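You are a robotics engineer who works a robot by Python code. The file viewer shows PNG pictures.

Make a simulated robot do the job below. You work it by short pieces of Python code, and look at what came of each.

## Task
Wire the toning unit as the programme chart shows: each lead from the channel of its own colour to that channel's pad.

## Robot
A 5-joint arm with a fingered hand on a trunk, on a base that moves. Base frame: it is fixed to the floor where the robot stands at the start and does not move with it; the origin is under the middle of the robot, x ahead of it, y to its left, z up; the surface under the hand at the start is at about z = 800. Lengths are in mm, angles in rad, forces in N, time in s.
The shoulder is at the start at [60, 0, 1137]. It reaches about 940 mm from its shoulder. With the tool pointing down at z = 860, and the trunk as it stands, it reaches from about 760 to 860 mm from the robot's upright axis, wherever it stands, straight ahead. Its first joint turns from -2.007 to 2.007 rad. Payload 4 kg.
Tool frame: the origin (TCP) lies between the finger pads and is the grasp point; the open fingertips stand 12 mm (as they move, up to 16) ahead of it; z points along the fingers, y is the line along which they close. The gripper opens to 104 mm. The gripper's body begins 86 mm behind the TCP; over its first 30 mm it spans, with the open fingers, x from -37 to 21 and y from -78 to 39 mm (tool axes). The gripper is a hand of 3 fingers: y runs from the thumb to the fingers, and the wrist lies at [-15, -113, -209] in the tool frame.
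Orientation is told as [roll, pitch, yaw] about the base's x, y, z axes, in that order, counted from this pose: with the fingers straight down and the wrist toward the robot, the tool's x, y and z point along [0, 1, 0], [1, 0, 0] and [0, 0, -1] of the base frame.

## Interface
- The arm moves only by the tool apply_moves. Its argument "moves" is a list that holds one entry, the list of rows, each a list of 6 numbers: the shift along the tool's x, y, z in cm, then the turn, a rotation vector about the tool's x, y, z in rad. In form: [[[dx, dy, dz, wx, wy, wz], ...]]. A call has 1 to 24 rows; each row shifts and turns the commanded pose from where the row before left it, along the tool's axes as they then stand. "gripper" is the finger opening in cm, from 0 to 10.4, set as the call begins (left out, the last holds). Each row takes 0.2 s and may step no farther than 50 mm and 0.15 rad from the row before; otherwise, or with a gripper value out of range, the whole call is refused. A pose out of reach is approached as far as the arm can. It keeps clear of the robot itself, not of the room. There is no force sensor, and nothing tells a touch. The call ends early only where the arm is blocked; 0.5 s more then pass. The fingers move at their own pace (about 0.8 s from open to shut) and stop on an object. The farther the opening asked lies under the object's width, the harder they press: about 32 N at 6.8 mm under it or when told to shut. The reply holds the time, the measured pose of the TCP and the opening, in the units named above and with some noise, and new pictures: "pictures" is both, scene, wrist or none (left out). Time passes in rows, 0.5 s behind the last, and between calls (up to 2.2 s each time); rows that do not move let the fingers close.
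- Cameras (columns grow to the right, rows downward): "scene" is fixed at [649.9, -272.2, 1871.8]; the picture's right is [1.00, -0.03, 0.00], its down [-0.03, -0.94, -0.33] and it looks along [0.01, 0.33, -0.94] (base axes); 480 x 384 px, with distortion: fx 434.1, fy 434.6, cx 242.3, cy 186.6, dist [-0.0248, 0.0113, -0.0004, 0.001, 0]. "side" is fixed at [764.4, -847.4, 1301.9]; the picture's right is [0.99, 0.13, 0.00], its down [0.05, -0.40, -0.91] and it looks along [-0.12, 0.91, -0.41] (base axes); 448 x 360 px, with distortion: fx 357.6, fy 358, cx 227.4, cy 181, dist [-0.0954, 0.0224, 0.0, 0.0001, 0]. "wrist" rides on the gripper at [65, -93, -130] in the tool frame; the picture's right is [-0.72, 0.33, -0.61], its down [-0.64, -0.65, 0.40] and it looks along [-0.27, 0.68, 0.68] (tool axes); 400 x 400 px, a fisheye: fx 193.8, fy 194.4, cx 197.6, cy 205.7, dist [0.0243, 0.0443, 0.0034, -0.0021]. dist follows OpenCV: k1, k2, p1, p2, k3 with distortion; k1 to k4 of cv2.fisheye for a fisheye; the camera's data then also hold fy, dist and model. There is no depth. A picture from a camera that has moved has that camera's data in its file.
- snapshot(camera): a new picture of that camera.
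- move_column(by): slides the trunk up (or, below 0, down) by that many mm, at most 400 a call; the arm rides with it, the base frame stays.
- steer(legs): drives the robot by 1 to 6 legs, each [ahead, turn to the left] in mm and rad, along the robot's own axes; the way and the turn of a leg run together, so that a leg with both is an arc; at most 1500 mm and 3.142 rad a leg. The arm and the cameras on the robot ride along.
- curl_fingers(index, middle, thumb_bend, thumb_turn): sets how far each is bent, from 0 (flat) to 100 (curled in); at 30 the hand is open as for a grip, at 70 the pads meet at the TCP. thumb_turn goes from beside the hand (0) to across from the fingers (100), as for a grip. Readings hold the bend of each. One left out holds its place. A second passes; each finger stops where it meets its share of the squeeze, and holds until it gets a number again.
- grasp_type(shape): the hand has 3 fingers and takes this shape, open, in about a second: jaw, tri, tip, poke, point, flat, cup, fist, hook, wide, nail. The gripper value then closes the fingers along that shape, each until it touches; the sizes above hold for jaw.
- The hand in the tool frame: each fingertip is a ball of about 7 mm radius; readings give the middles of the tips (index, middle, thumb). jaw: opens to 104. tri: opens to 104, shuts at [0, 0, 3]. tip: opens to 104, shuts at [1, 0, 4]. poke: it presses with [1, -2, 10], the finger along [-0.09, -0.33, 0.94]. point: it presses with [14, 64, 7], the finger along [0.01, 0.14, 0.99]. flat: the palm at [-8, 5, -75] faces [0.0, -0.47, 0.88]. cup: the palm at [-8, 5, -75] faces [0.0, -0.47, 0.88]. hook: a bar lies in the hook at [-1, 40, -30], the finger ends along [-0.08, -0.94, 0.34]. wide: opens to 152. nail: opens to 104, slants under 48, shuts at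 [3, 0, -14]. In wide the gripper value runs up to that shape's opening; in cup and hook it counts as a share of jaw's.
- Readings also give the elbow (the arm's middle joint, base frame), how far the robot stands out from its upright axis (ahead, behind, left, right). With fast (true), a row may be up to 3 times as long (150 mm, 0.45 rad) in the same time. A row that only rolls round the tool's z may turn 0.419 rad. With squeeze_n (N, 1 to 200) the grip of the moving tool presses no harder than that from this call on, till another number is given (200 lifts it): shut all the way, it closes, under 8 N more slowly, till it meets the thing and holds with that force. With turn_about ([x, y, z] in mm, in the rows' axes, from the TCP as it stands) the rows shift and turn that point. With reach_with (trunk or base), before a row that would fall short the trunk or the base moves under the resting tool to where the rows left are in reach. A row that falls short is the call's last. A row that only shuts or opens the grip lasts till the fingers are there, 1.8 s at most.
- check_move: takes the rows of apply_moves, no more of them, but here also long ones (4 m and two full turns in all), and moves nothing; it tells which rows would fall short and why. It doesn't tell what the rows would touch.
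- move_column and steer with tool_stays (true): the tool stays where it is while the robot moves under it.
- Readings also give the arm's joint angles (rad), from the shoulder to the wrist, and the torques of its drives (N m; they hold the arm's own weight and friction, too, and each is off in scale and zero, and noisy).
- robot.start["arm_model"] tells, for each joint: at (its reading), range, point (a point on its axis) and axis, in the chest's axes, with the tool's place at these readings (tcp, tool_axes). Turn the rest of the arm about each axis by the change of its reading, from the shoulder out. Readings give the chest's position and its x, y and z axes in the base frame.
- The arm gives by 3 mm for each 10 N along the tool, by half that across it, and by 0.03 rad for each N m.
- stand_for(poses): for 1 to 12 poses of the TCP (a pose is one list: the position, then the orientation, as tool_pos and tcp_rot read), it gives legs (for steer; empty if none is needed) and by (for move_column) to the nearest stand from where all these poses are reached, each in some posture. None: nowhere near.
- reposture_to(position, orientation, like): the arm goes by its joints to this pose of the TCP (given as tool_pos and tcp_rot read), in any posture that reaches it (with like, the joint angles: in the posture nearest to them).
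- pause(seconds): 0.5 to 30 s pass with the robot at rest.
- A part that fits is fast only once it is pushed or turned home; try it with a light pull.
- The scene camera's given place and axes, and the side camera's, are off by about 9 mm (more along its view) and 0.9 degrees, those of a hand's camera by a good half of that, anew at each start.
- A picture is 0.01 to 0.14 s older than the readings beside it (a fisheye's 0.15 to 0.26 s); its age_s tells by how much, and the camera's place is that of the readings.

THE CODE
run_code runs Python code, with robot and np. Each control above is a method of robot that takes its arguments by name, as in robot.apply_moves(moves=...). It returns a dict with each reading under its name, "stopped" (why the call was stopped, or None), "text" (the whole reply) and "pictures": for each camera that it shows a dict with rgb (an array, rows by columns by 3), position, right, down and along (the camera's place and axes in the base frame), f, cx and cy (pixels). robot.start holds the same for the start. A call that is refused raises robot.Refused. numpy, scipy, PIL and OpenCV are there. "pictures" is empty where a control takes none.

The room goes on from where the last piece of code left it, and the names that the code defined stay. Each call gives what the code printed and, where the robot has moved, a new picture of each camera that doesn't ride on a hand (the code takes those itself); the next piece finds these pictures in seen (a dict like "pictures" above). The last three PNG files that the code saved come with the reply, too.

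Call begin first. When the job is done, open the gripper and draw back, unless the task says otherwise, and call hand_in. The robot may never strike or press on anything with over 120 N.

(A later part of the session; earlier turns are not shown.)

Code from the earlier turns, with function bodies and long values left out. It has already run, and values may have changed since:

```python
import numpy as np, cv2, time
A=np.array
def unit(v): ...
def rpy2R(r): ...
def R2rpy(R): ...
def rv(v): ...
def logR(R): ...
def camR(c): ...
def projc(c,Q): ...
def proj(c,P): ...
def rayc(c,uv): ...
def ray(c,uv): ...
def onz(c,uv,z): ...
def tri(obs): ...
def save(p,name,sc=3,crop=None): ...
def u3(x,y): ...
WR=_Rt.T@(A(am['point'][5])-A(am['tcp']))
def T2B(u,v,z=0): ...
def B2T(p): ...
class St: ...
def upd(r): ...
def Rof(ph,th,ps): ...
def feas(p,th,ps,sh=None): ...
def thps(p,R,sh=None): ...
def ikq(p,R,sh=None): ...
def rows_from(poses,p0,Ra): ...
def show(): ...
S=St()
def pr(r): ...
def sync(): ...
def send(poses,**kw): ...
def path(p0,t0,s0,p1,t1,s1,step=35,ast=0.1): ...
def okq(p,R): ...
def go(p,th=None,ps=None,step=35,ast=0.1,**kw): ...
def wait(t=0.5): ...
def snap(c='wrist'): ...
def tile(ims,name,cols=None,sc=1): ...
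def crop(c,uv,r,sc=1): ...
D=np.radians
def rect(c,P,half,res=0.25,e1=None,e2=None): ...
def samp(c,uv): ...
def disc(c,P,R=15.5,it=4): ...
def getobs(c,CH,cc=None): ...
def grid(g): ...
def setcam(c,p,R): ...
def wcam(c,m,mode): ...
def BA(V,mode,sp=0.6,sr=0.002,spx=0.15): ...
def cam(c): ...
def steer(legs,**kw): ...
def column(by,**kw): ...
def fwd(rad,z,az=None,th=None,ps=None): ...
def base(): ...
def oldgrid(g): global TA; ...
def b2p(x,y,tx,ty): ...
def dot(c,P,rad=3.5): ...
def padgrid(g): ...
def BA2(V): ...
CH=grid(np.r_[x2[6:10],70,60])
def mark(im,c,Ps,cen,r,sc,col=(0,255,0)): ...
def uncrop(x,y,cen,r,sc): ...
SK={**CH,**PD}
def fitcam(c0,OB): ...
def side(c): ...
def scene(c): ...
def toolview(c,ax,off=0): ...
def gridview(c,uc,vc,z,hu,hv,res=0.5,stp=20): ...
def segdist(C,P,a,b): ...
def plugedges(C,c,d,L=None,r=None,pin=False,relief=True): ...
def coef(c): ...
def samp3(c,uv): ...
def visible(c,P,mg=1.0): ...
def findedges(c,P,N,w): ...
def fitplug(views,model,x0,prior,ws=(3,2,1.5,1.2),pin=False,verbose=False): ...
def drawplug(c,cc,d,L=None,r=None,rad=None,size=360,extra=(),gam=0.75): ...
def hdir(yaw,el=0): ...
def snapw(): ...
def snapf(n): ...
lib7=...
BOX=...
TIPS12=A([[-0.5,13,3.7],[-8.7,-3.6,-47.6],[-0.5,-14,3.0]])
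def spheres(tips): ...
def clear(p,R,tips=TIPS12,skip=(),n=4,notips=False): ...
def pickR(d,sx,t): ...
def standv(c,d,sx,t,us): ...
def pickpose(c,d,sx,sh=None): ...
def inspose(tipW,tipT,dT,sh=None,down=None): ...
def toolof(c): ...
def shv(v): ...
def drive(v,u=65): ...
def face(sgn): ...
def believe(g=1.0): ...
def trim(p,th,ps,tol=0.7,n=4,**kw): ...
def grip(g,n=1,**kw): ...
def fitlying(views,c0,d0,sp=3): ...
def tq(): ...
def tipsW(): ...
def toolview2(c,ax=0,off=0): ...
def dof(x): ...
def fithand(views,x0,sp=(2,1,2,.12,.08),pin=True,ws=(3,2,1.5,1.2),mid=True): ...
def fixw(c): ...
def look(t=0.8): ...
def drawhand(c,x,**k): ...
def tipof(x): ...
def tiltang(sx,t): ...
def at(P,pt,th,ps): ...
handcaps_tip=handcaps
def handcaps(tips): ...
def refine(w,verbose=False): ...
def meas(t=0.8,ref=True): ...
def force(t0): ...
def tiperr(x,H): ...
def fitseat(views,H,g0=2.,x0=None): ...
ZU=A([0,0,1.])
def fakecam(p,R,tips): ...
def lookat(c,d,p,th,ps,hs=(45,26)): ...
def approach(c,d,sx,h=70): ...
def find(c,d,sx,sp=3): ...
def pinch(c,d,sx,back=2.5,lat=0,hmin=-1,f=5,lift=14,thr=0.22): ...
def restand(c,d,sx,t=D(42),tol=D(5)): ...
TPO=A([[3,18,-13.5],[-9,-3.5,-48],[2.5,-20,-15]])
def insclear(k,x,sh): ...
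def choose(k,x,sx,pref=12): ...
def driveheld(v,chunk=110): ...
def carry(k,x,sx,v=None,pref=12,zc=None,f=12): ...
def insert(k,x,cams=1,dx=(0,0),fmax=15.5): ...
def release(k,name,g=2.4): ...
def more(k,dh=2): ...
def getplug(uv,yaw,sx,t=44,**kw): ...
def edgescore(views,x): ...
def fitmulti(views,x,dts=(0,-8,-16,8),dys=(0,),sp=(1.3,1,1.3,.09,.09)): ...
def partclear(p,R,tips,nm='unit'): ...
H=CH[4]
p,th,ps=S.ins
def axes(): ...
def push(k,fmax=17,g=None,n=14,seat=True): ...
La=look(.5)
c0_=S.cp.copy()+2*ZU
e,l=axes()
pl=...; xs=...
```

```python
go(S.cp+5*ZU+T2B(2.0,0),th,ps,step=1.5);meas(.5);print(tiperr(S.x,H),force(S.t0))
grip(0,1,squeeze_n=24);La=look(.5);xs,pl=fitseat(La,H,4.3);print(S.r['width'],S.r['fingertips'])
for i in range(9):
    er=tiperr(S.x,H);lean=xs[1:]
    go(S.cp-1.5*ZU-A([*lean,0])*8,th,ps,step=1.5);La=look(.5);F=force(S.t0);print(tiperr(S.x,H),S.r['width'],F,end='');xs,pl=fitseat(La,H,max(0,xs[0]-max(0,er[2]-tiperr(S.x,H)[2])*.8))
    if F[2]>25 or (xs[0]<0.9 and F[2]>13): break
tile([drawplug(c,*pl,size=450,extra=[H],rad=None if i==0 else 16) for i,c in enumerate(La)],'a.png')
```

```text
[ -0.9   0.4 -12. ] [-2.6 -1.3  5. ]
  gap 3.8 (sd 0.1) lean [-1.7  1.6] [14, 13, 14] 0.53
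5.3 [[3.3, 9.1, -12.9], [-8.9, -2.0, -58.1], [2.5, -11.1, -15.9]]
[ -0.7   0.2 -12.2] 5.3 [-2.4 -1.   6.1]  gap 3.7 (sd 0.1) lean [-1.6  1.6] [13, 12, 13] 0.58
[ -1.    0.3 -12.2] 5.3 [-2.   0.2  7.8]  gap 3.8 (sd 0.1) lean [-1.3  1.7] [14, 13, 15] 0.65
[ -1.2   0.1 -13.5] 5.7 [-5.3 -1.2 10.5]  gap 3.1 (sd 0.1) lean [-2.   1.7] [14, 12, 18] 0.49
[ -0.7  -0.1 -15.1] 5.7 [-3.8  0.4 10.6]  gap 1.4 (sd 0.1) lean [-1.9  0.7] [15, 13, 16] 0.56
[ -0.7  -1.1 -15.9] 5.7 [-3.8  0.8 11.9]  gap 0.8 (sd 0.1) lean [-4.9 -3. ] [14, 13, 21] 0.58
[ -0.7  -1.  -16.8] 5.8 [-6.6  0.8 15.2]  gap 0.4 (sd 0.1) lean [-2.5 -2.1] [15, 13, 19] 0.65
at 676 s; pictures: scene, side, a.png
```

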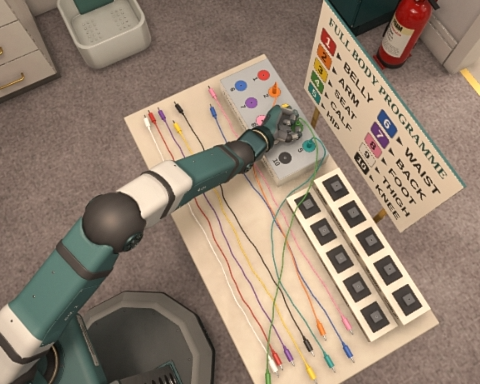

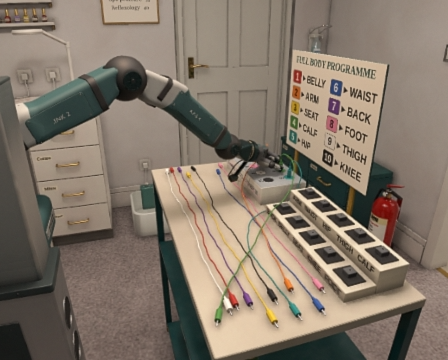

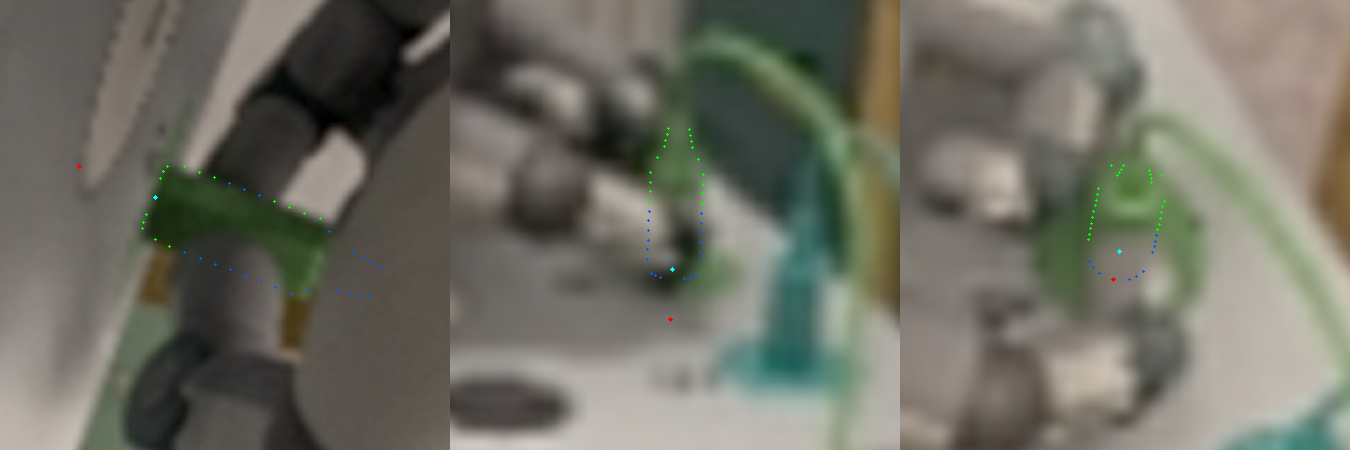

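```python
go(S.cp-1.5*ZU,th,ps);meas(.5);print(tiperr(S.x,H),force(S.t0));fitseat([S.w],H,.4)
release(4,'green')
lib13=r'''
def push(k,seat=True,n=26,g=None):
    H=SK[k];p,th,ps=S.ins;er=tiperr(S.x,H);F=force(S.t0);g=max(0,13.8+er[2]) if g is None else g;tries=0;lean=np.zeros(3);hard=0
    for i in range(n):
        dz=2.5 if F[2]<6.5 else 1.5; cor=-0.45*T2B(er[0],er[1])-5*lean
        go(S.cp-dz*ZU+np.clip(cor,-0.8,0.8),th,ps,step=1.5); La=look(.5); e2=tiperr(S.x,H); F=force(S.t0)
        g=max(0,g-max(0,er[2]-e2[2])*0.8); er=e2; print(er,S.r['width'],F,end=' ')
        xs,S.pl=fitseat(La,H,g); S.La=La
        if seat: g=xs[0]; lean=A([*np.clip(xs[1:],-.07,.07),0])
        else: g=max(0,14.5+er[2])
        home=g<1.0 and er[2]<-13
        if home and F[2]>15: print('HOME'); return True
        if er[2]<-19: print('slipped'); return False
        if not home and F[2]>14.5:
            tries+=1
            if tries>3: print('STUCK'); return False
            go(S.cp+7.5*ZU,th,ps,step=2.5); meas(.5); er=tiperr(S.x,H); go(S.cp-0.7*T2B(er[0],er[1])-8*lean,th,ps); meas(.5); er=tiperr(S.x,H); F=force(S.t0); print('eased',er,F)
    return False
def insert(k,x,cams=1,dx=(0,0),seat=True):
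    H=SK[k]; Ht=H+T2B(*dx); grip(0,1,squeeze_n=16)
    for i in range(3):
        p,R,th,ps=inspose(Ht+3*ZU,tipof(x),dof(x)); e=trim(p,th,ps,step=4,tol=0.6,n=4)
        x=fithand([S.w] if cams==1 else look(0.5),x,sp=(.5,.5,.4,.03,.05),ws=(2,1.5,1.2))
        e=tiperr(x,Ht); print('hover',e)
        if np.hypot(*e[:2])<0.75: break
    t0=tq(); W_=[S.w]; S.t0=t0; S.ins=(p,th,ps); S.x=x
    for h in (-1,-3,-5,-7):
        go(p+(h-3)*ZU,th,ps,step=1.5); meas(.5); e=tiperr(x,H); F=force(t0); print(h,e,S.r['width'],F)
        if h in(-3,-7): W_.append(S.w)
        if F[2]>5 and e[2]>-3 :
            W_.append(S.w); go(p+2*ZU,th,ps,step=2); meas(); W_.append(S.w); tile([drawhand(w,x,extra=[H],size=400) for w in W_],'i.png',4); print('MISSED'); return False
    x2=fithand([S.w],x,sp=(1.5,1.5,1.5,.12,.12)); sh=x2[:3]-x[:3]
    if np.linalg.norm(sh)>2.8 or np.abs(x2[3:]-x[3:]).max()>D(10):
        tile([drawhand(w,x,extra=[H],size=400) for w in W_],'i.png',4); print('PLUG SHIFTED'); return False
    grip(0,1,squeeze_n=22); ok=push(k,seat)
    tile([drawhand(w,x,extra=[H],size=400) for w in W_[:3]]+[drawplug(c,*S.pl,extra=[H],size=400,rad=None if i==0 else 16) for i,c in enumerate(S.La)],'i.png',3); return ok
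'''
open('lib13.py','w').write(lib13);exec(lib13)
c1,d1=getplug((590.4,103.5),90,1,t=40)
```

```text
[ -0.6  -0.8 -17.1] [-7.2 -0.2 17.6]
  gap 0.1 (sd 0.3) lean [ 0.1 -1.2] [13] 0.74
eased [-0.9  2.5  1.9]
open 24.0 [-2.9  1.3  1.3]
  gap 0.3 (sd 0.2) lean [-1.3 -0.5] [24, 35] 0.44
lying [591.6 101.8 805.8] 96.8 [0.17 0.18 0.29 0.01] [36, 36] 0.52
lying [591.6 101.8 805.8] 96.8 [0.17 0.18 0.29 0.01] [36, 36] 0.51
lying [591.4 102.9 805.9] 96.6 [0.12 0.18 0.25 0.01] [36, 36] 0.5
lying [591.4 102.9 805.8] 96.6 [0.12 0.18 0.25 0.01] [36, 36] 0.5
at 711 s; pictures: scene, side, r.png, f.png
```

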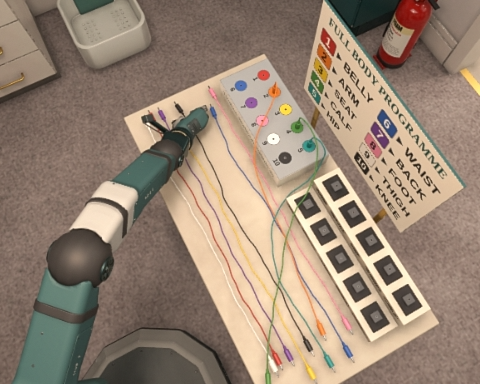

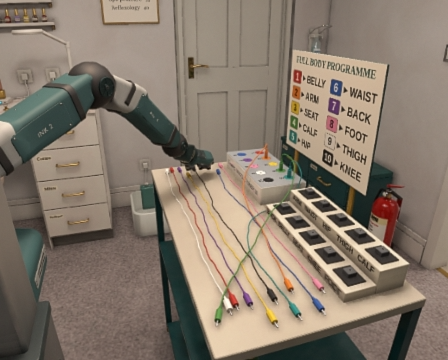

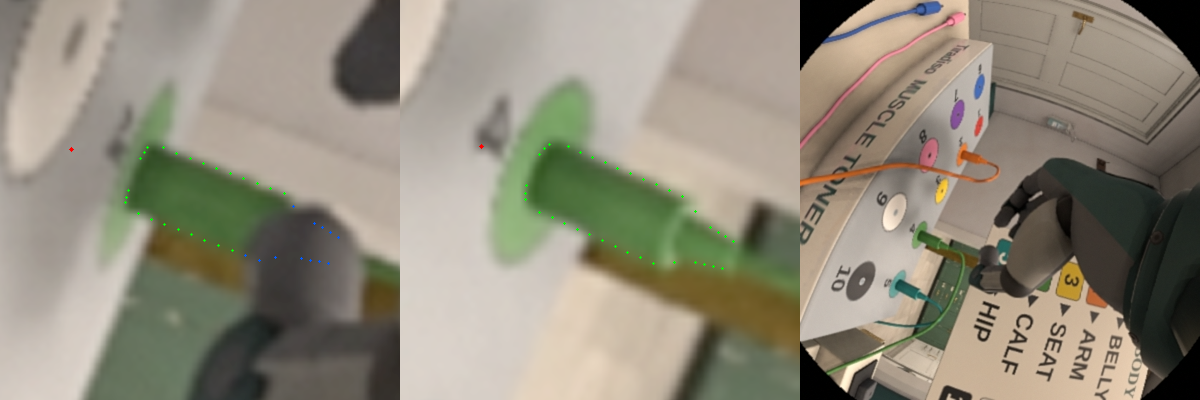

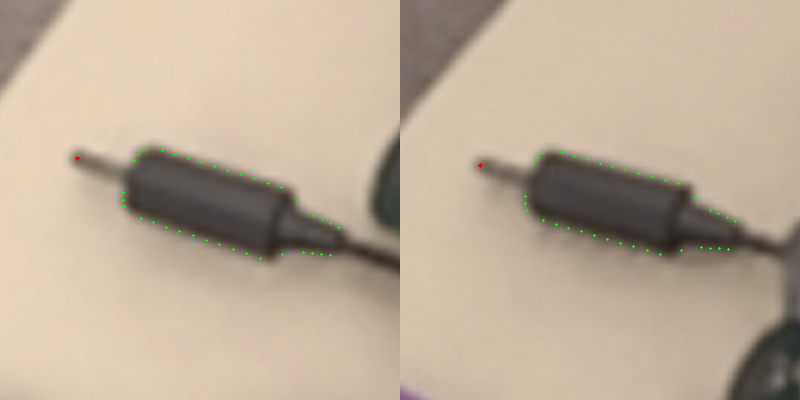

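```python
x=pinch(c1,d1,1,lat=1)
assert 4<S.r['width']<10
x=carry(10,x,1)
```

```text
tilt 40.4 clear [(67.5, 'unit', 2), (192.5, 'plug2', 8)]
touch 0.0 [0.6 0.4 0.9] [807.9 808.9] [-0.2 -0.3  1.5]
shut 9.2 [[3.3, 11.0, -13.7], [-8.4, -4.3, -51.9], [3.2, -13.2, -14.7]] [807.6 808.3]
lifted 8.0 [[3.1, 10.8, -13.5], [-8.7, -2.3, -53.3], [3.2, -13.2, -14.7]]
hand c [  3.   -1.1 -12.2] tilt,yaw [31.6  1. ] tip [25.1 -0.7  1.4] along -0.8 off 1.7 sd [0.28 0.46 0.67] [3.7 2.5] [23] 0.56 score 884
stand v -333 az 12 (49.8, 'plug4', 1) 522
hand c [  3.3  -1.1 -11.4] tilt,yaw [37.3  4.5] tip [23.9  0.9  4.3] along -1.4 off 2.4 sd [0.11 0.16 0.17] [1.  0.9] [22, 22, 21] 0.43 score 3522
[ 0.538  0.128 -0.274]
hand c [  3.4  -1.3 -11.7] tilt,yaw [38.9  5. ] tip [23.6  1.   4.6] along -1.3 off 2.0 sd [0.13 0.19 0.22] [1.2 1. ] [22, 22, 21] 0.57
width 6.7 (48.2, 'plug4', 8)
at 748 s; pictures: scene, side, p.png, h.png, w.png
```

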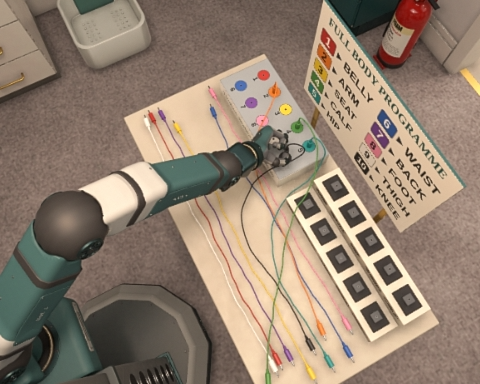

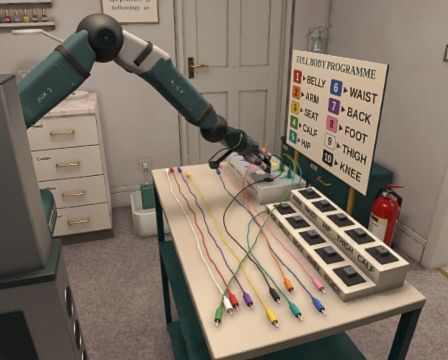

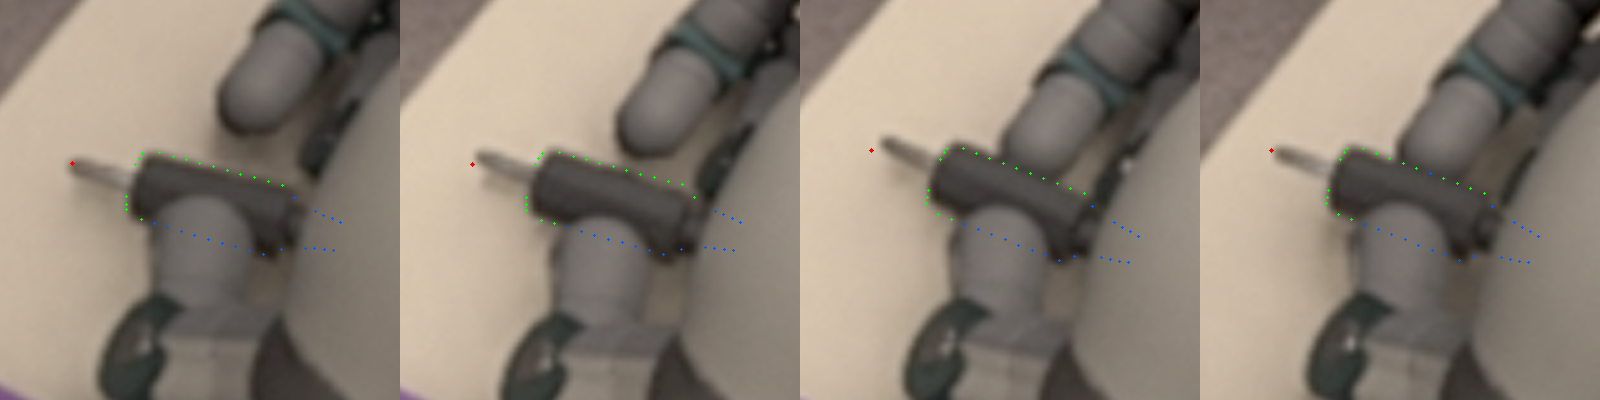

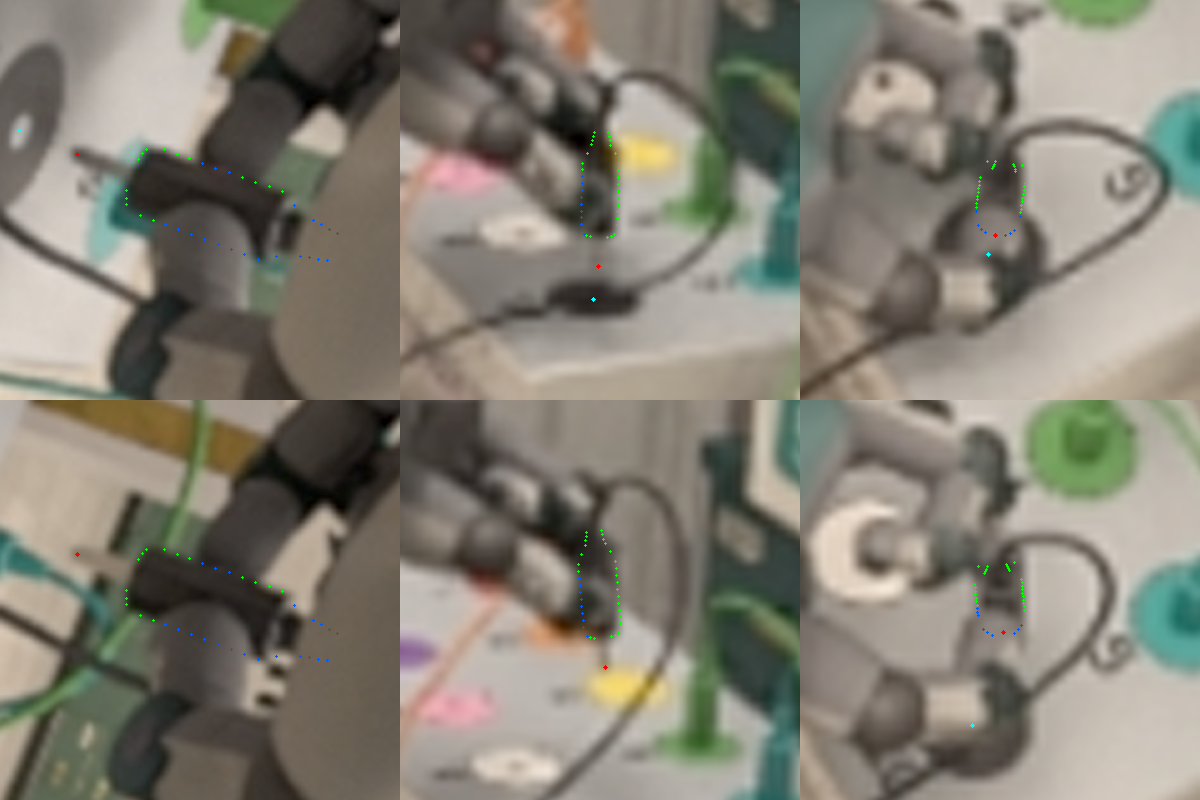

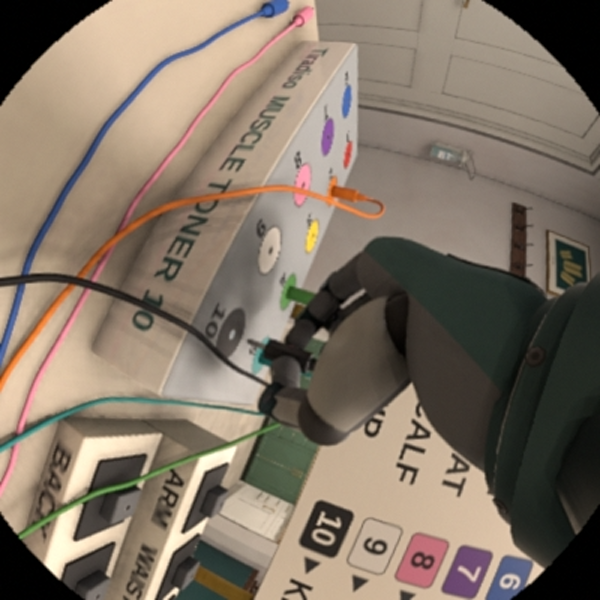

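```python
ok=insert(10,x)
```

```text
hand c [  3.3  -1.3 -11.7] tilt,yaw [38.8  6. ] tip [23.5  1.4  4.5] along -1.7 off 2.1 sd [0.15 0.25 0.32] [1.5 1.2] [22] 0.53
hover [-0.3  0.4  2.4]
-1 [-0.2 -0.1 -0.5] 7.5 [0.4 0.7 1.7]
-3 [-0.2 -0.  -2.3] 7.5 [0.5 0.6 2. ]
-5 [-0.2  0.5 -4.4] 6.8 [-0.1  1.4  3.5]
-7 [-0.   0.4 -6.9] 6.7 [0.2 1.8 3.6]
hand c [  2.7  -1.2 -12.6] tilt,yaw [43.8  6.4] tip [21.4  1.7  5.3] along -1.0 off 1.7 sd [0.28 0.52 0.74] [4.2 3. ] [21] 0.63
[-0.2  1.2 -6.7] 6.7 [2.2 1.  6.8]   gap 7.2 (sd 0.2) lean [-1.2  4.3] [13, 17, 14] 0.83
[ 0.1  1.1 -7.6] 6.7 [1.4 2.5 8.1]   gap 6.1 (sd 0.2) lean [0.  4.4] [13, 16, 13] 0.83
[ 0.2  0.3 -8.6] 6.7 [-0.1  3.3  9. ]   gap 5.1 (sd 0.2) lean [-0.   1.4] [13, 16, 16] 0.74
[-0.2 -0.3 -9.5] 6.8 [ 0.   2.8 11.9]   gap 4.3 (sd 0.2) lean [-1.5 -1.2] [13, 14, 16] 0.69
[ -0.4  -0.  -10. ] 6.8 [-0.2  2.9 13.5]   gap 3.5 (sd 0.2) lean [2.1 0.5] [13, 13, 15] 0.67
[  0.3  -0.2 -13. ] 6.8 [-0.8  2.8  9.2]   gap 0.8 (sd 0.2) lean [ 0.3 -0.3] [14, 15, 14] 0.58
[ -0.1  -0.3 -13.7] 6.8 [-0.4  1.4 11.7]   gap 0.3 (sd 0.2) lean [-0.2 -0.8] [14, 14, 17] 0.56
[ -0.1  -0.6 -13.8] 7.0 [-0.1  2.1 14.2]   gap 0.4 (sd 0.2) lean [-0.6 -1.6] [12, 13, 18] 0.61
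[  0.5   0.2 -14.5] 7.4 [-2.2 -0.1 17.9]   gap 0.3 (sd 0.2) lean [0.5 0.3] [14, 13, 18] 0.48
HOME
at 770 s; pictures: scene, side, i.png
```

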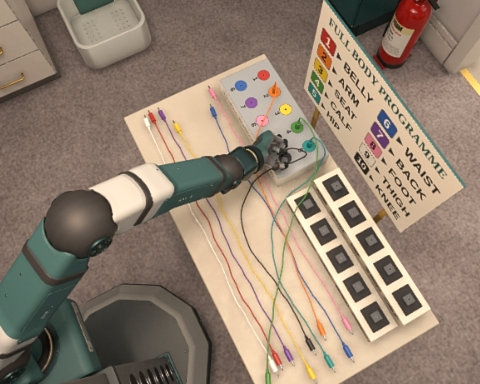

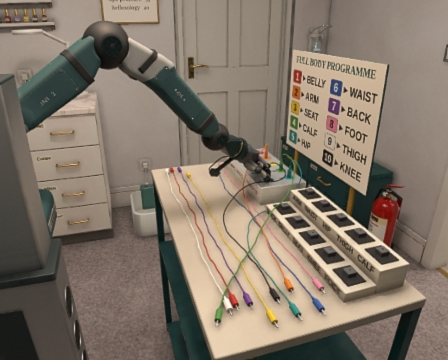

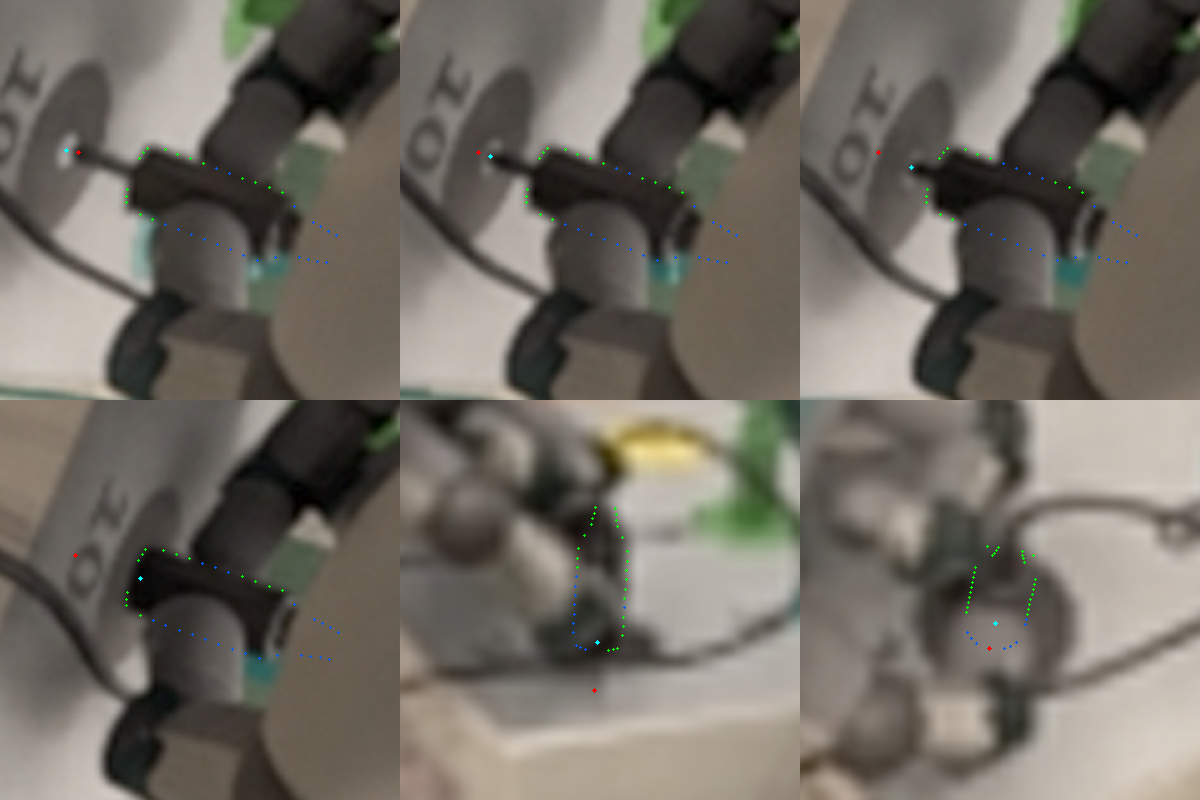

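```python
release(10,'black')
lib7=lib7.replace("""X[:,2]=np.maximum(X[:,2]-34,0)+np.minimum(X[:,2],0); dd=np.linalg.norm(X,axis=1)-Rr-6""","""rr_=np.hypot(X[:,0],X[:,1]); dd=np.minimum(np.hypot(np.maximum(rr_-6,0),np.maximum(X[:,2]-26,0)),np.hypot(np.maximum(rr_-3,0),np.maximum(X[:,2]-37,0)))-Rr""")
src=lib7[lib7.index('def clear('):lib7.index('GP=A(')];exec(src)
for t in (28,38):
  xx=A([3+2.3*np.cos(D(t)),-1.5,-14.3+2.3*np.sin(D(t)),D(t),0])
  for az in (-20,-15,-10,-5,0,10,20,28):
    tt=B2T(CH[3]);sh=T2B(65,tt[1]-np.tan(D(az))*(tt[0]-65),1057);p,R,th,ps=inspose(CH[3]-14*ZU,tipof(xx),dof(xx),sh)
    print(t,az,[a for a in clear(p,R,TPO,n=5) if a[1]!='unit'][:3])
c1,d1=getplug((566,49.4),90,1,t=41)
```

```text
eased [ 2.6  2.  -0.8]
open 24.5 [-1.7  2.7  2.1]
  gap 0.7 (sd 0.2) lean [-1.5 -2.1] [25, 34] 0.66
28 -20 [(-6.0, 'plug2', 2), (33.7, 'chart', 8), (40.0, 'plug4', 3)]
28 -15 [(-8.9, 'plug2', 2), (35.7, 'chart', 8), (38.0, 'plug4', 3)]
28 -10 [(-7.4, 'plug2', 2), (35.2, 'plug4', 4), (37.8, 'chart', 8)]
28 -5 [(-9.0, 'plug2', 2), (31.8, 'plug4', 4), (40.0, 'chart', 8)]
28 0 [(-6.8, 'plug2', 2), (28.4, 'plug4', 4), (42.3, 'chart', 8)]
28 10 [(-7.5, 'plug2', 2), (21.7, 'plug4', 4), (46.8, 'chart', 8)]
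28 20 [(-7.9, 'plug2', 2), (15.4, 'plug4', 4), (45.9, 'post1', 3)]
28 28 [(-1.3, 'plug2', 2), (11.1, 'plug4', 4), (43.3, 'post1', 3)]
38 -20 [(3.2, 'plug2', 2), (29.1, 'chart', 8), (41.0, 'plug4', 3)]
38 -15 [(0.3, 'plug2', 2), (30.8, 'chart', 8), (39.3, 'plug4', 3)]
38 -10 [(-0.5, 'plug2', 2), (32.7, 'chart', 8), (37.1, 'plug4', 3)]
38 -5 [(-4.3, 'plug2', 2), (33.7, 'plug4', 4), (34.8, 'chart', 8)]
38 0 [(-6.1, 'plug2', 2), (30.3, 'plug4', 4), (36.9, 'chart', 8)]
38 10 [(-5.8, 'plug2', 2), (23.5, 'plug4', 4), (41.3, 'chart', 8)]
38 20 [(-7.7, 'plug2', 2), (17.1, 'plug4', 4), (45.8, 'chart', 8)]
38 28 [(-5.3, 'plug2', 2), (12.6, 'plug4', 4), (44.3, 'post1', 3)]
lying [562.4  48.6 805.6] 91.4 [0.14 0.22 0.28 0.01] [36, 32] 1.13
lying [562.4  48.6 805.6] 91.4 [0.15 0.22 0.28 0.01] [36, 32] 1.12
at 794 s; pictures: scene, side, r.png, f.png
```

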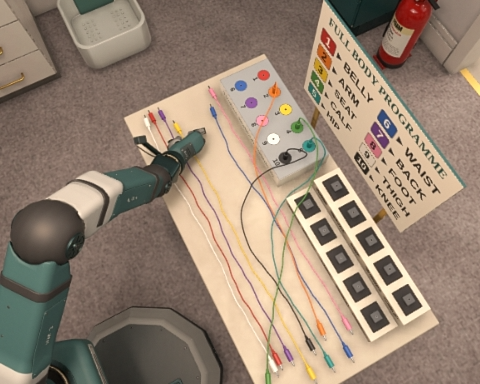

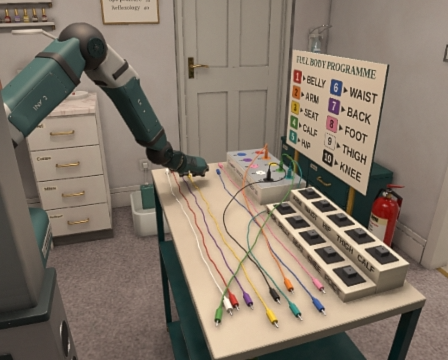

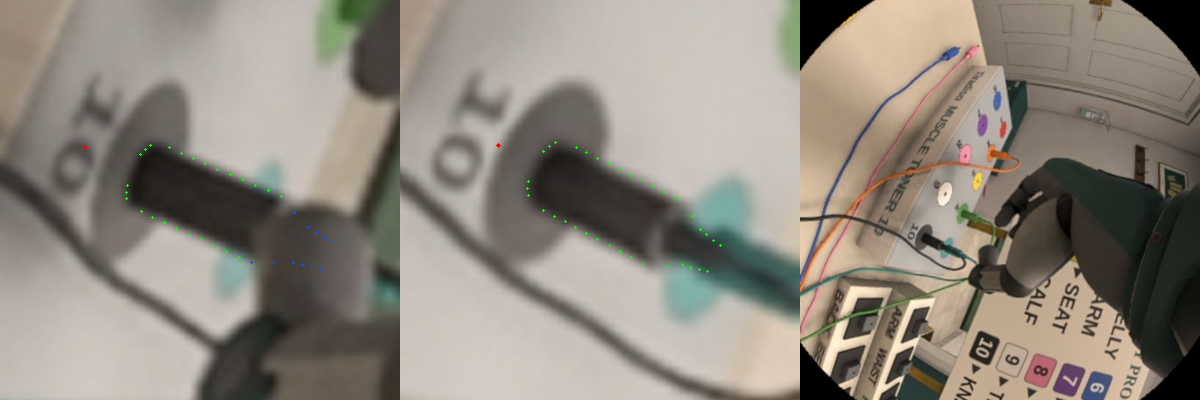

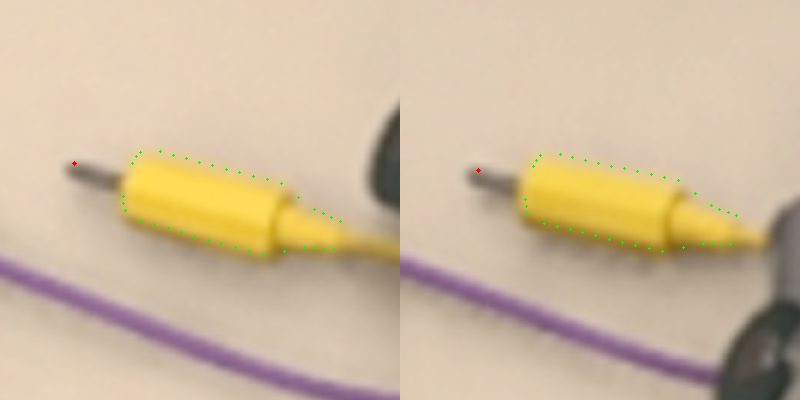

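```python
def handcaps(tips):
    i,m,t=[A(x,float) for x in tips]
    if i[2]>-6: return handcaps_tip(tips)
    di=i[1]-14.4; dt=t[1]+13.6
    I=[i,A([4,31.5+di,-17]),A([5,47.5+di,-38]),A([7,31,-80.])]
    T=[t,A([3,-34+dt,-19.5]),A([5,-43,-53]),A([8,-28,-92.])]
    M=[m,A([-10,4,-33+(m[2]+47)*.7]),A([-12,34,-33.]),A([-13,32,-80.])]
    return [(I[0],I[1],6.6),(I[1],I[2],7.5),(I[2],I[3],8.5),(T[0],T[1],7.2),(T[1],T[2],8.5),(T[2],T[3],12.5),(M[0],M[1],7),(M[1],M[2],8),(M[2],M[3],9)]+handcaps_tip(TIPS12)[9:]
def spheres(tips):
    P=[];Rr=[];I=[]
    for j,(a,b,r) in enumerate(handcaps(tips)+[(A([63,-96,-138.]),A([68,-106,-148.]),17),(A([60,-100,-145.]),A([10,-70,-145.]),8)]):
        for k in np.linspace(0,1,10): P.append(a+(b-a)*k);Rr.append(r);I.append(j)
    return A(P),A(Rr),A(I)
TPC=A([[3.3,10,-13.5],[-9,-2.5,-57],[2.8,-12.5,-15]]);TPO=A([[3,15.5,-13.5],[-9,-3.5,-48],[2.5,-17.5,-15]])
for t,b in ((30,2),(38,2),(30,6),(38,6)):
  xx=A([3+b*np.cos(D(t)),-1.5,-14.3+b*np.sin(D(t)),D(t),0])
  for az in (-45,-35,-25,-18,28,34,40,46):
    tt=B2T(CH[3]);sh=T2B(140,tt[1]-np.tan(D(az))*(tt[0]-140),1000);p,R,th,ps=inspose(CH[3]-14*ZU,tipof(xx),dof(xx),sh)
    print(t,b,az,round(ikq(p,R,sh)[1]),[a for a in clear(p,R,TPC,n=5) if a[1]!='unit'][:2],[a for a in clear(p,R,TPO,n=5) if a[1]!='unit'][:1])
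c=S.La[2];im=crop(c,proj(c,CH[10])[0],40,10)
cen=proj(c,CH[10])[0]
for a,b,r in handcaps(c['tips'])[:9]:
    for P in (a,b):
        Q=c['tp']+c['tR']@P;q=(proj(c,Q)[0]-cen+40)*10;cv2.circle(im,(int(q[0]),int(q[1])),int(r*c['f']/np.linalg.norm(Q-c['position'])*10),(0,255,0),1)
save(im,'a.png',1)
```

```text
30 2 -45 783 [(0.4, 'plug2', 9), (24.0, 'chart', 8)] [(0.4, 'plug2', 9)]
30 2 -35 649 [(-3.3, 'plug2', 9), (27.7, 'chart', 8)] [(-3.3, 'plug2', 9)]
30 2 -25 568 [(-3.2, 'plug2', 9), (31.2, 'chart', 8)] [(-3.2, 'plug2', 9)]
30 2 -18 532 [(-6.4, 'plug2', 2), (33.8, 'chart', 8)] [(-6.2, 'plug2', 2)]
30 2 28 588 [(2.7, 'plug2', 2), (17.4, 'plug4', 4)] [(-1.5, 'plug2', 2)]
30 2 34 639 [(7.4, 'plug2', 2), (15.6, 'plug4', 4)] [(4.0, 'plug2', 2)]
30 2 40 708 [(12.3, 'plug2', 2), (14.0, 'plug4', 4)] [(8.3, 'plug2', 1)]
30 2 46 801 [(11.6, 'plug4', 4), (15.8, 'plug2', 8)] [(8.1, 'plug4', 4)]
38 2 -45 797 [(8.7, 'plug2', 9), (18.2, 'chart', 8)] [(8.7, 'plug2', 9)]
38 2 -35 663 [(4.9, 'plug2', 9), (22.8, 'chart', 8)] [(4.9, 'plug2', 9)]
38 2 -25 582 [(3.6, 'plug2', 9), (27.1, 'chart', 8)] [(3.6, 'plug2', 9)]
38 2 -18 546 [(1.5, 'plug2', 2), (29.9, 'chart', 8)] [(2.0, 'plug2', 2)]
38 2 28 602 [(0.0, 'plug2', 2), (18.3, 'plug4', 4)] [(-4.8, 'plug2', 2)]
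38 2 34 653 [(4.0, 'plug2', 2), (16.3, 'plug4', 4)] [(0.1, 'plug2', 2)]
38 2 40 722 [(8.7, 'plug2', 2), (14.6, 'plug4', 4)] [(5.5, 'plug2', 2)]
38 2 46 814 [(12.4, 'plug4', 4), (13.6, 'plug2', 2)] [(8.7, 'plug4', 4)]
30 6 -45 783 [(3.8, 'plug2', 9), (20.6, 'chart', 8)] [(3.8, 'plug2', 9)]
30 6 -35 649 [(0.3, 'plug2', 9), (24.4, 'chart', 8)] [(0.3, 'plug2', 9)]
30 6 -25 568 [(0.4, 'plug2', 9), (27.9, 'chart', 8)] [(0.4, 'plug2', 9)]
30 6 -18 532 [(-3.7, 'plug2', 2), (30.7, 'chart', 8)] [(-2.7, 'plug2', 2)]
30 6 28 588 [(2.9, 'plug2', 2), (17.4, 'plug4', 4)] [(-1.2, 'plug2', 2)]
30 6 34 639 [(7.5, 'plug2', 2), (15.6, 'plug4', 4)] [(4.1, 'plug2', 1)]
30 6 40 708 [(12.4, 'plug2', 2), (14.0, 'plug4', 4)] [(8.3, 'plug2', 1)]
30 6 46 800 [(11.6, 'plug4', 4), (16.2, 'plug2', 1)] [(8.1, 'plug4', 4)]
38 6 -45 797 [(12.4, 'plug2', 9), (15.2, 'chart', 8)] [(12.4, 'plug2', 9)]
38 6 -35 663 [(8.7, 'plug2', 9), (19.7, 'chart', 8)] [(8.7, 'plug2', 9)]
38 6 -25 582 [(7.6, 'plug2', 9), (23.9, 'chart', 8)] [(7.6, 'plug2', 9)]
38 6 -18 546 [(4.8, 'plug2', 2), (26.8, 'chart', 8)] [(5.5, 'plug2', 2)]
38 6 28 602 [(1.3, 'plug2', 2), (18.3, 'plug4', 4)] [(-2.4, 'plug2', 2)]
38 6 34 653 [(5.0, 'plug2', 2), (16.3, 'plug4', 4)] [(1.4, 'plug2', 2)]
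38 6 40 722 [(9.4, 'plug2', 2), (14.6, 'plug4', 4)] [(5.6, 'plug2', 1)]
38 6 46 814 [(12.5, 'plug4', 4), (13.7, 'plug2', 1)] [(8.7, 'plug4', 4)]
at 794 s; pictures: a.png
```

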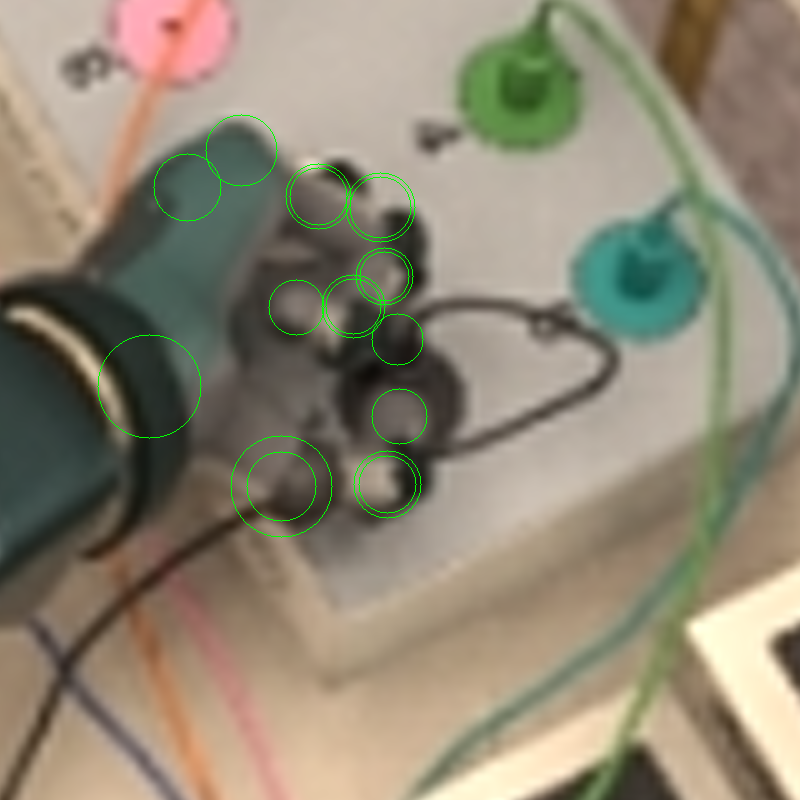

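```python
def handcaps(tips):
    i,m,t=[A(x,float) for x in tips]
    if i[2]>-6: return handcaps_tip(tips)
    di=i[1]-14.4; dt=t[1]+13.6
    I=[i,A([4,31.5+di,-17]),A([5,45.5+di,-37]),A([7,31,-80.])]
    T=[t,A([3,-34+dt,-19.5]),A([5,-43,-53]),A([8,-28,-92.])]
    M=[m,A([-10,4,-33+(m[2]+47)*.7]),A([-12,34,-33.]),A([-13,32,-80.])]
    return [(I[0],I[1],6.6),(I[1],I[2],7.5),(I[2],I[3],8.5),(T[0],T[1],7.2),(T[1],T[2],8.5),(T[2],T[3],12.5),(M[0],M[1],7),(M[1],M[2],8),(M[2],M[3],9)]+handcaps_tip(TIPS12)[9:]
def turnheld(hd,chunk=D(10)):
    th,ps=thps(S.cp,S.cR_);home=S.cp.copy()
    while abs(hd-base()[2])>0.03:
        a=np.clip(hd-base()[2],-chunk,chunk);q=S.ch+rv([0,0,-a/2])@(home-S.ch);go(q,th,ps,step=25);steer([[0,a]])
    go(home,th,ps,step=25)
def carry1(k,x,sx,v,zc=940,f=12,vm=None,um=None):
    grip(0,1,squeeze_n=f); H=SK[k]; t=B2T(H); c=B2T(S.cp)
    go(T2B(c[0],c[1]-sx*25,870),step=15)
    p,R,th,ps=inspose(H+12*ZU,tipof(x),dof(x))
    um=um or float(np.clip(c[0],600,660))
    if vm is None: vm=c[1]+np.clip(t[1]-c[1],-400,400); vm=min(vm,20) if sx>0 else max(vm,-560)
    s0=B2T(S.sh); lim=s0[1]-sx*np.tan(D(15))*(um-s0[0]); v1=max(vm,lim) if sx>0 else min(vm,lim)
    go(T2B(um,v1,zc),th,ps,step=20,ast=0.07); driveheld(v)
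def carry2(k,x,zc=940):
    H=SK[k];p,R,th,ps=inspose(H+12*ZU,tipof(x),dof(x)); q=p.copy(); q[2]=zc
    go(T2B(B2T(S.cp)[0]+30,B2T(q)[1],zc),th,ps,step=22); go(q,th,ps,step=20)
    La=look(); believe(0.8); x=fitmulti(La,x,dts=(0,-8,8))
    print('clear',insclear(k,x,S.sh))
    p,R,th,ps=inspose(H+12*ZU,tipof(x),dof(x)); print(trim(p,th,ps,step=12,n=2))
    Lb=look(0.5); x=fithand(Lb,x,sp=(.7,.7,.7,.05,.07),ws=(2,1.5,1.2)); print('width',S.r['width'],insclear(k,x,S.sh)[0])
    tile([drawhand(c_,x,extra=[H],size=400,rad=None if i%3==0 else 22) for i,c_ in enumerate(Lb+La)],'h.png',3); save(Lb[0],'w.png',1.5); return x
x=pinch(c1+1.0*d1,d1,1,back=3.5,lat=1)
assert 4<S.r['width']<10
carry1(3,x,1,-480,zc=955);turnheld(D(5));print(base(),B2T(S.sh))
steer([[min(15,80-base()[0]),0]]);print(base(),B2T(S.sh),insclear(3,x,S.sh))
```

```text
tilt 38.7 clear [(97.1, 'unit', 2), (207.9, 'plug2', 2)]
touch 1.0 [-0.4  1.2  2.3] [808.9 809.2] [-1.3  0.   2.5]
shut 8.5 [[3.0, 9.7, -14.0], [-7.9, -4.0, -53.1], [3.5, -13.2, -14.7]] [808.8 809.8]
lifted 8.2 [[3.0, 9.7, -14.0], [-7.9, -4.0, -53.1], [3.5, -13.2, -14.7]]
hand c [  3.5  -1.5 -12.6] tilt,yaw [30.   0.1] tip [26.  -1.5  0.4] along -1.1 off 1.4 sd [0.31 0.47 0.65] [3.8 2.7] [23] 0.54 score 1092
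[  67.178 -541.645    0.086] [ 126.954 -536.485 1057.7  ]
[  78.581 -539.698    0.084] [ 138.37  -534.637 1056.688] ((5.6, 'plug2', 2), np.float64(644.9354537617261), np.True_)
at 845 s; pictures: scene, side, p.png
```

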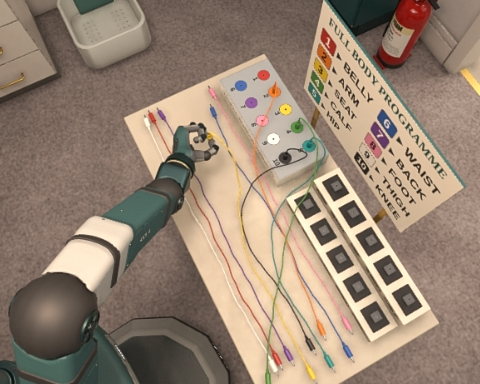

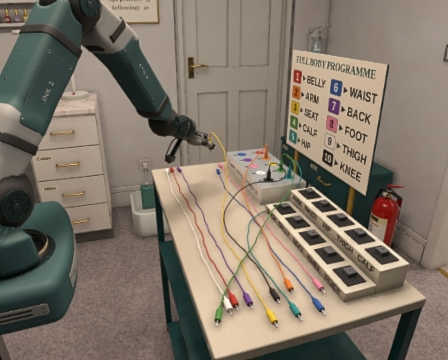

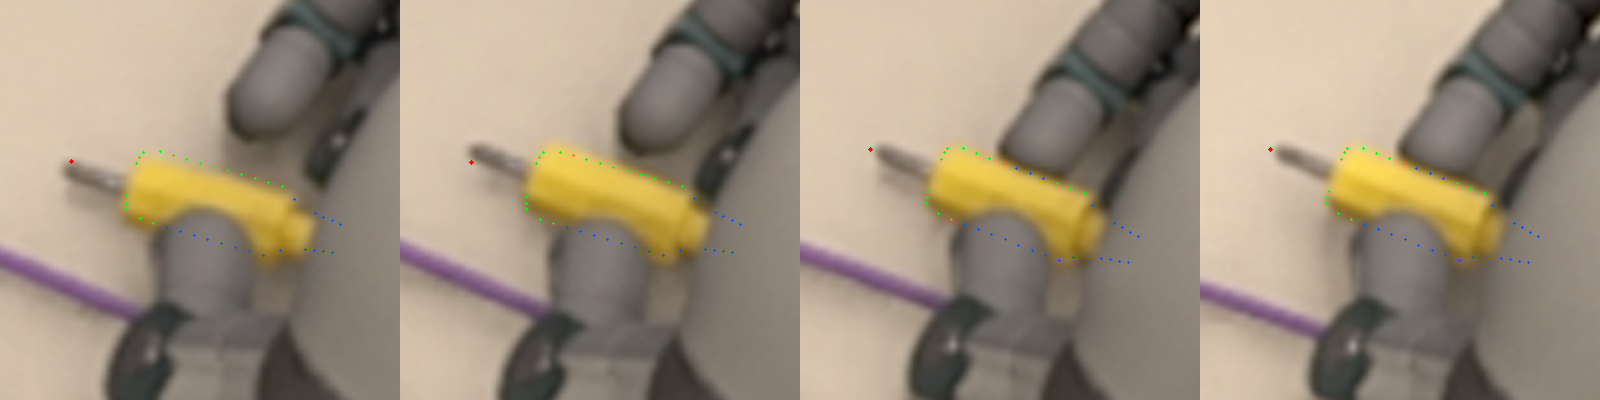

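```python
x=carry2(3,x,zc=955)
p,R,th,ps=inspose(CH[3]-14*ZU,tipof(x),dof(x));print(clear(p,R,TPC,n=6),partclear(p,R,TPC))
```

```text
hand c [  3.6  -2.1 -11.7] tilt,yaw [31.9 -0.1] tip [25.7 -2.2  2.1] along -2.1 off 2.5 sd [0.2  0.31 0.39] [2.2 1.7] [24, 7, 13] 0.65 score 2688
clear ((4.9, 'plug2', 2), np.float64(647.1764812452755), np.True_)
[-0.265 -0.469  0.312]
hand c [  3.2  -1.8 -11.5] tilt,yaw [31.5 -4.1] tip [25.3 -3.6  2.1] along -1.8 off 2.9 sd [0.19 0.28 0.35] [1.8 1.4] [24, 12, 15] 0.61
width 6.6 (5.0, 'plug2', 2)
[(5.7, 'unit', 4), (8.8, 'plug2', 2), (17.1, 'plug4', 4), (45.0, 'post1', 4), (54.7, 'plug10', 12), (55.3, 'chart', 8)] [ 7.  9. 18.  6.  6. 17. 32. 31. 30. 35. 56. 52. 55. 67. 25. 42.]
at 854 s; pictures: scene, side, h.png, w.png
```

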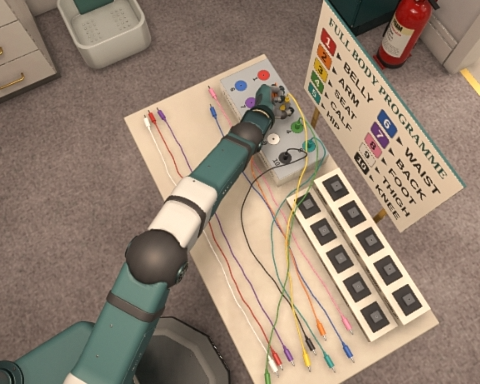

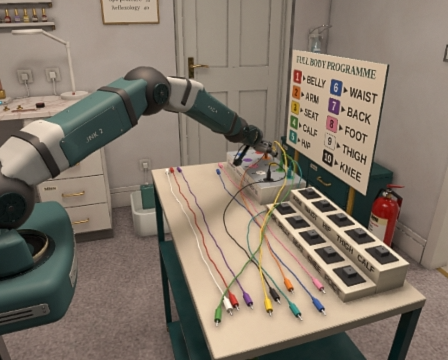

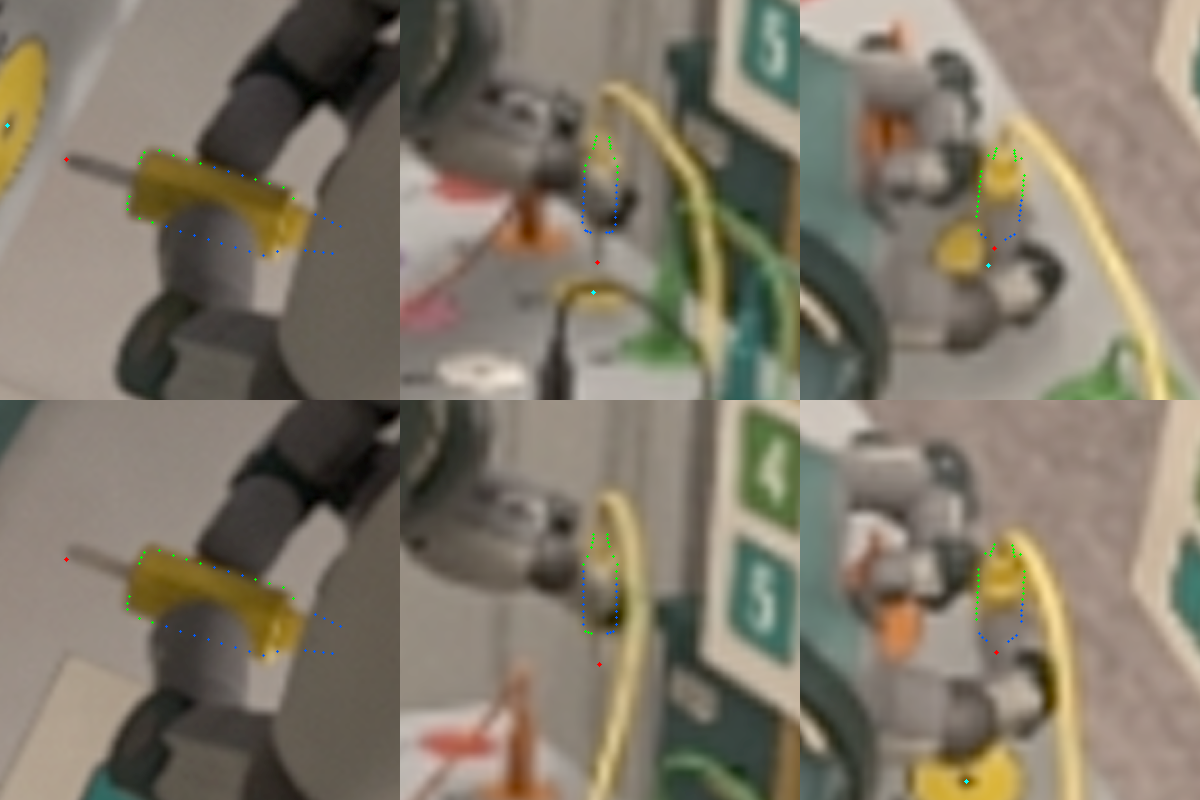

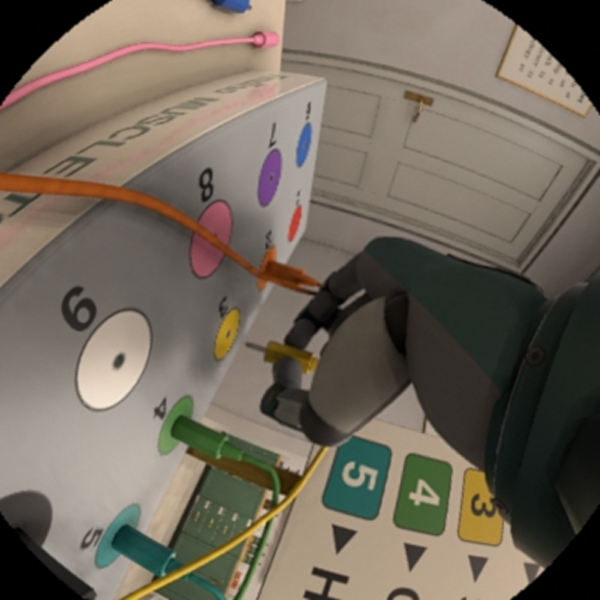

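```python
ok=insert(3,x)
```

```text
hand c [  3.3  -1.8 -11.4] tilt,yaw [32.1 -4.4] tip [25.3 -3.8  2.4] along -1.1 off 2.5 sd [0.17 0.24 0.32] [1.5 1.2] [22] 0.59
hover [ 0.3 -0.6  2.3]
-1 [-0.3  0.9  0.1] 4.1 [-0.2  1.4 -0.9]
-3 [ 0.2 -0.5 -1.4] 4.5 [-2.1 -1.6  3.3]
-5 [ 0.5  0.2 -1.6] 4.6 [-3.6 -2.5  5.2]
MISSED
at 867 s; pictures: scene, side, i.png
```

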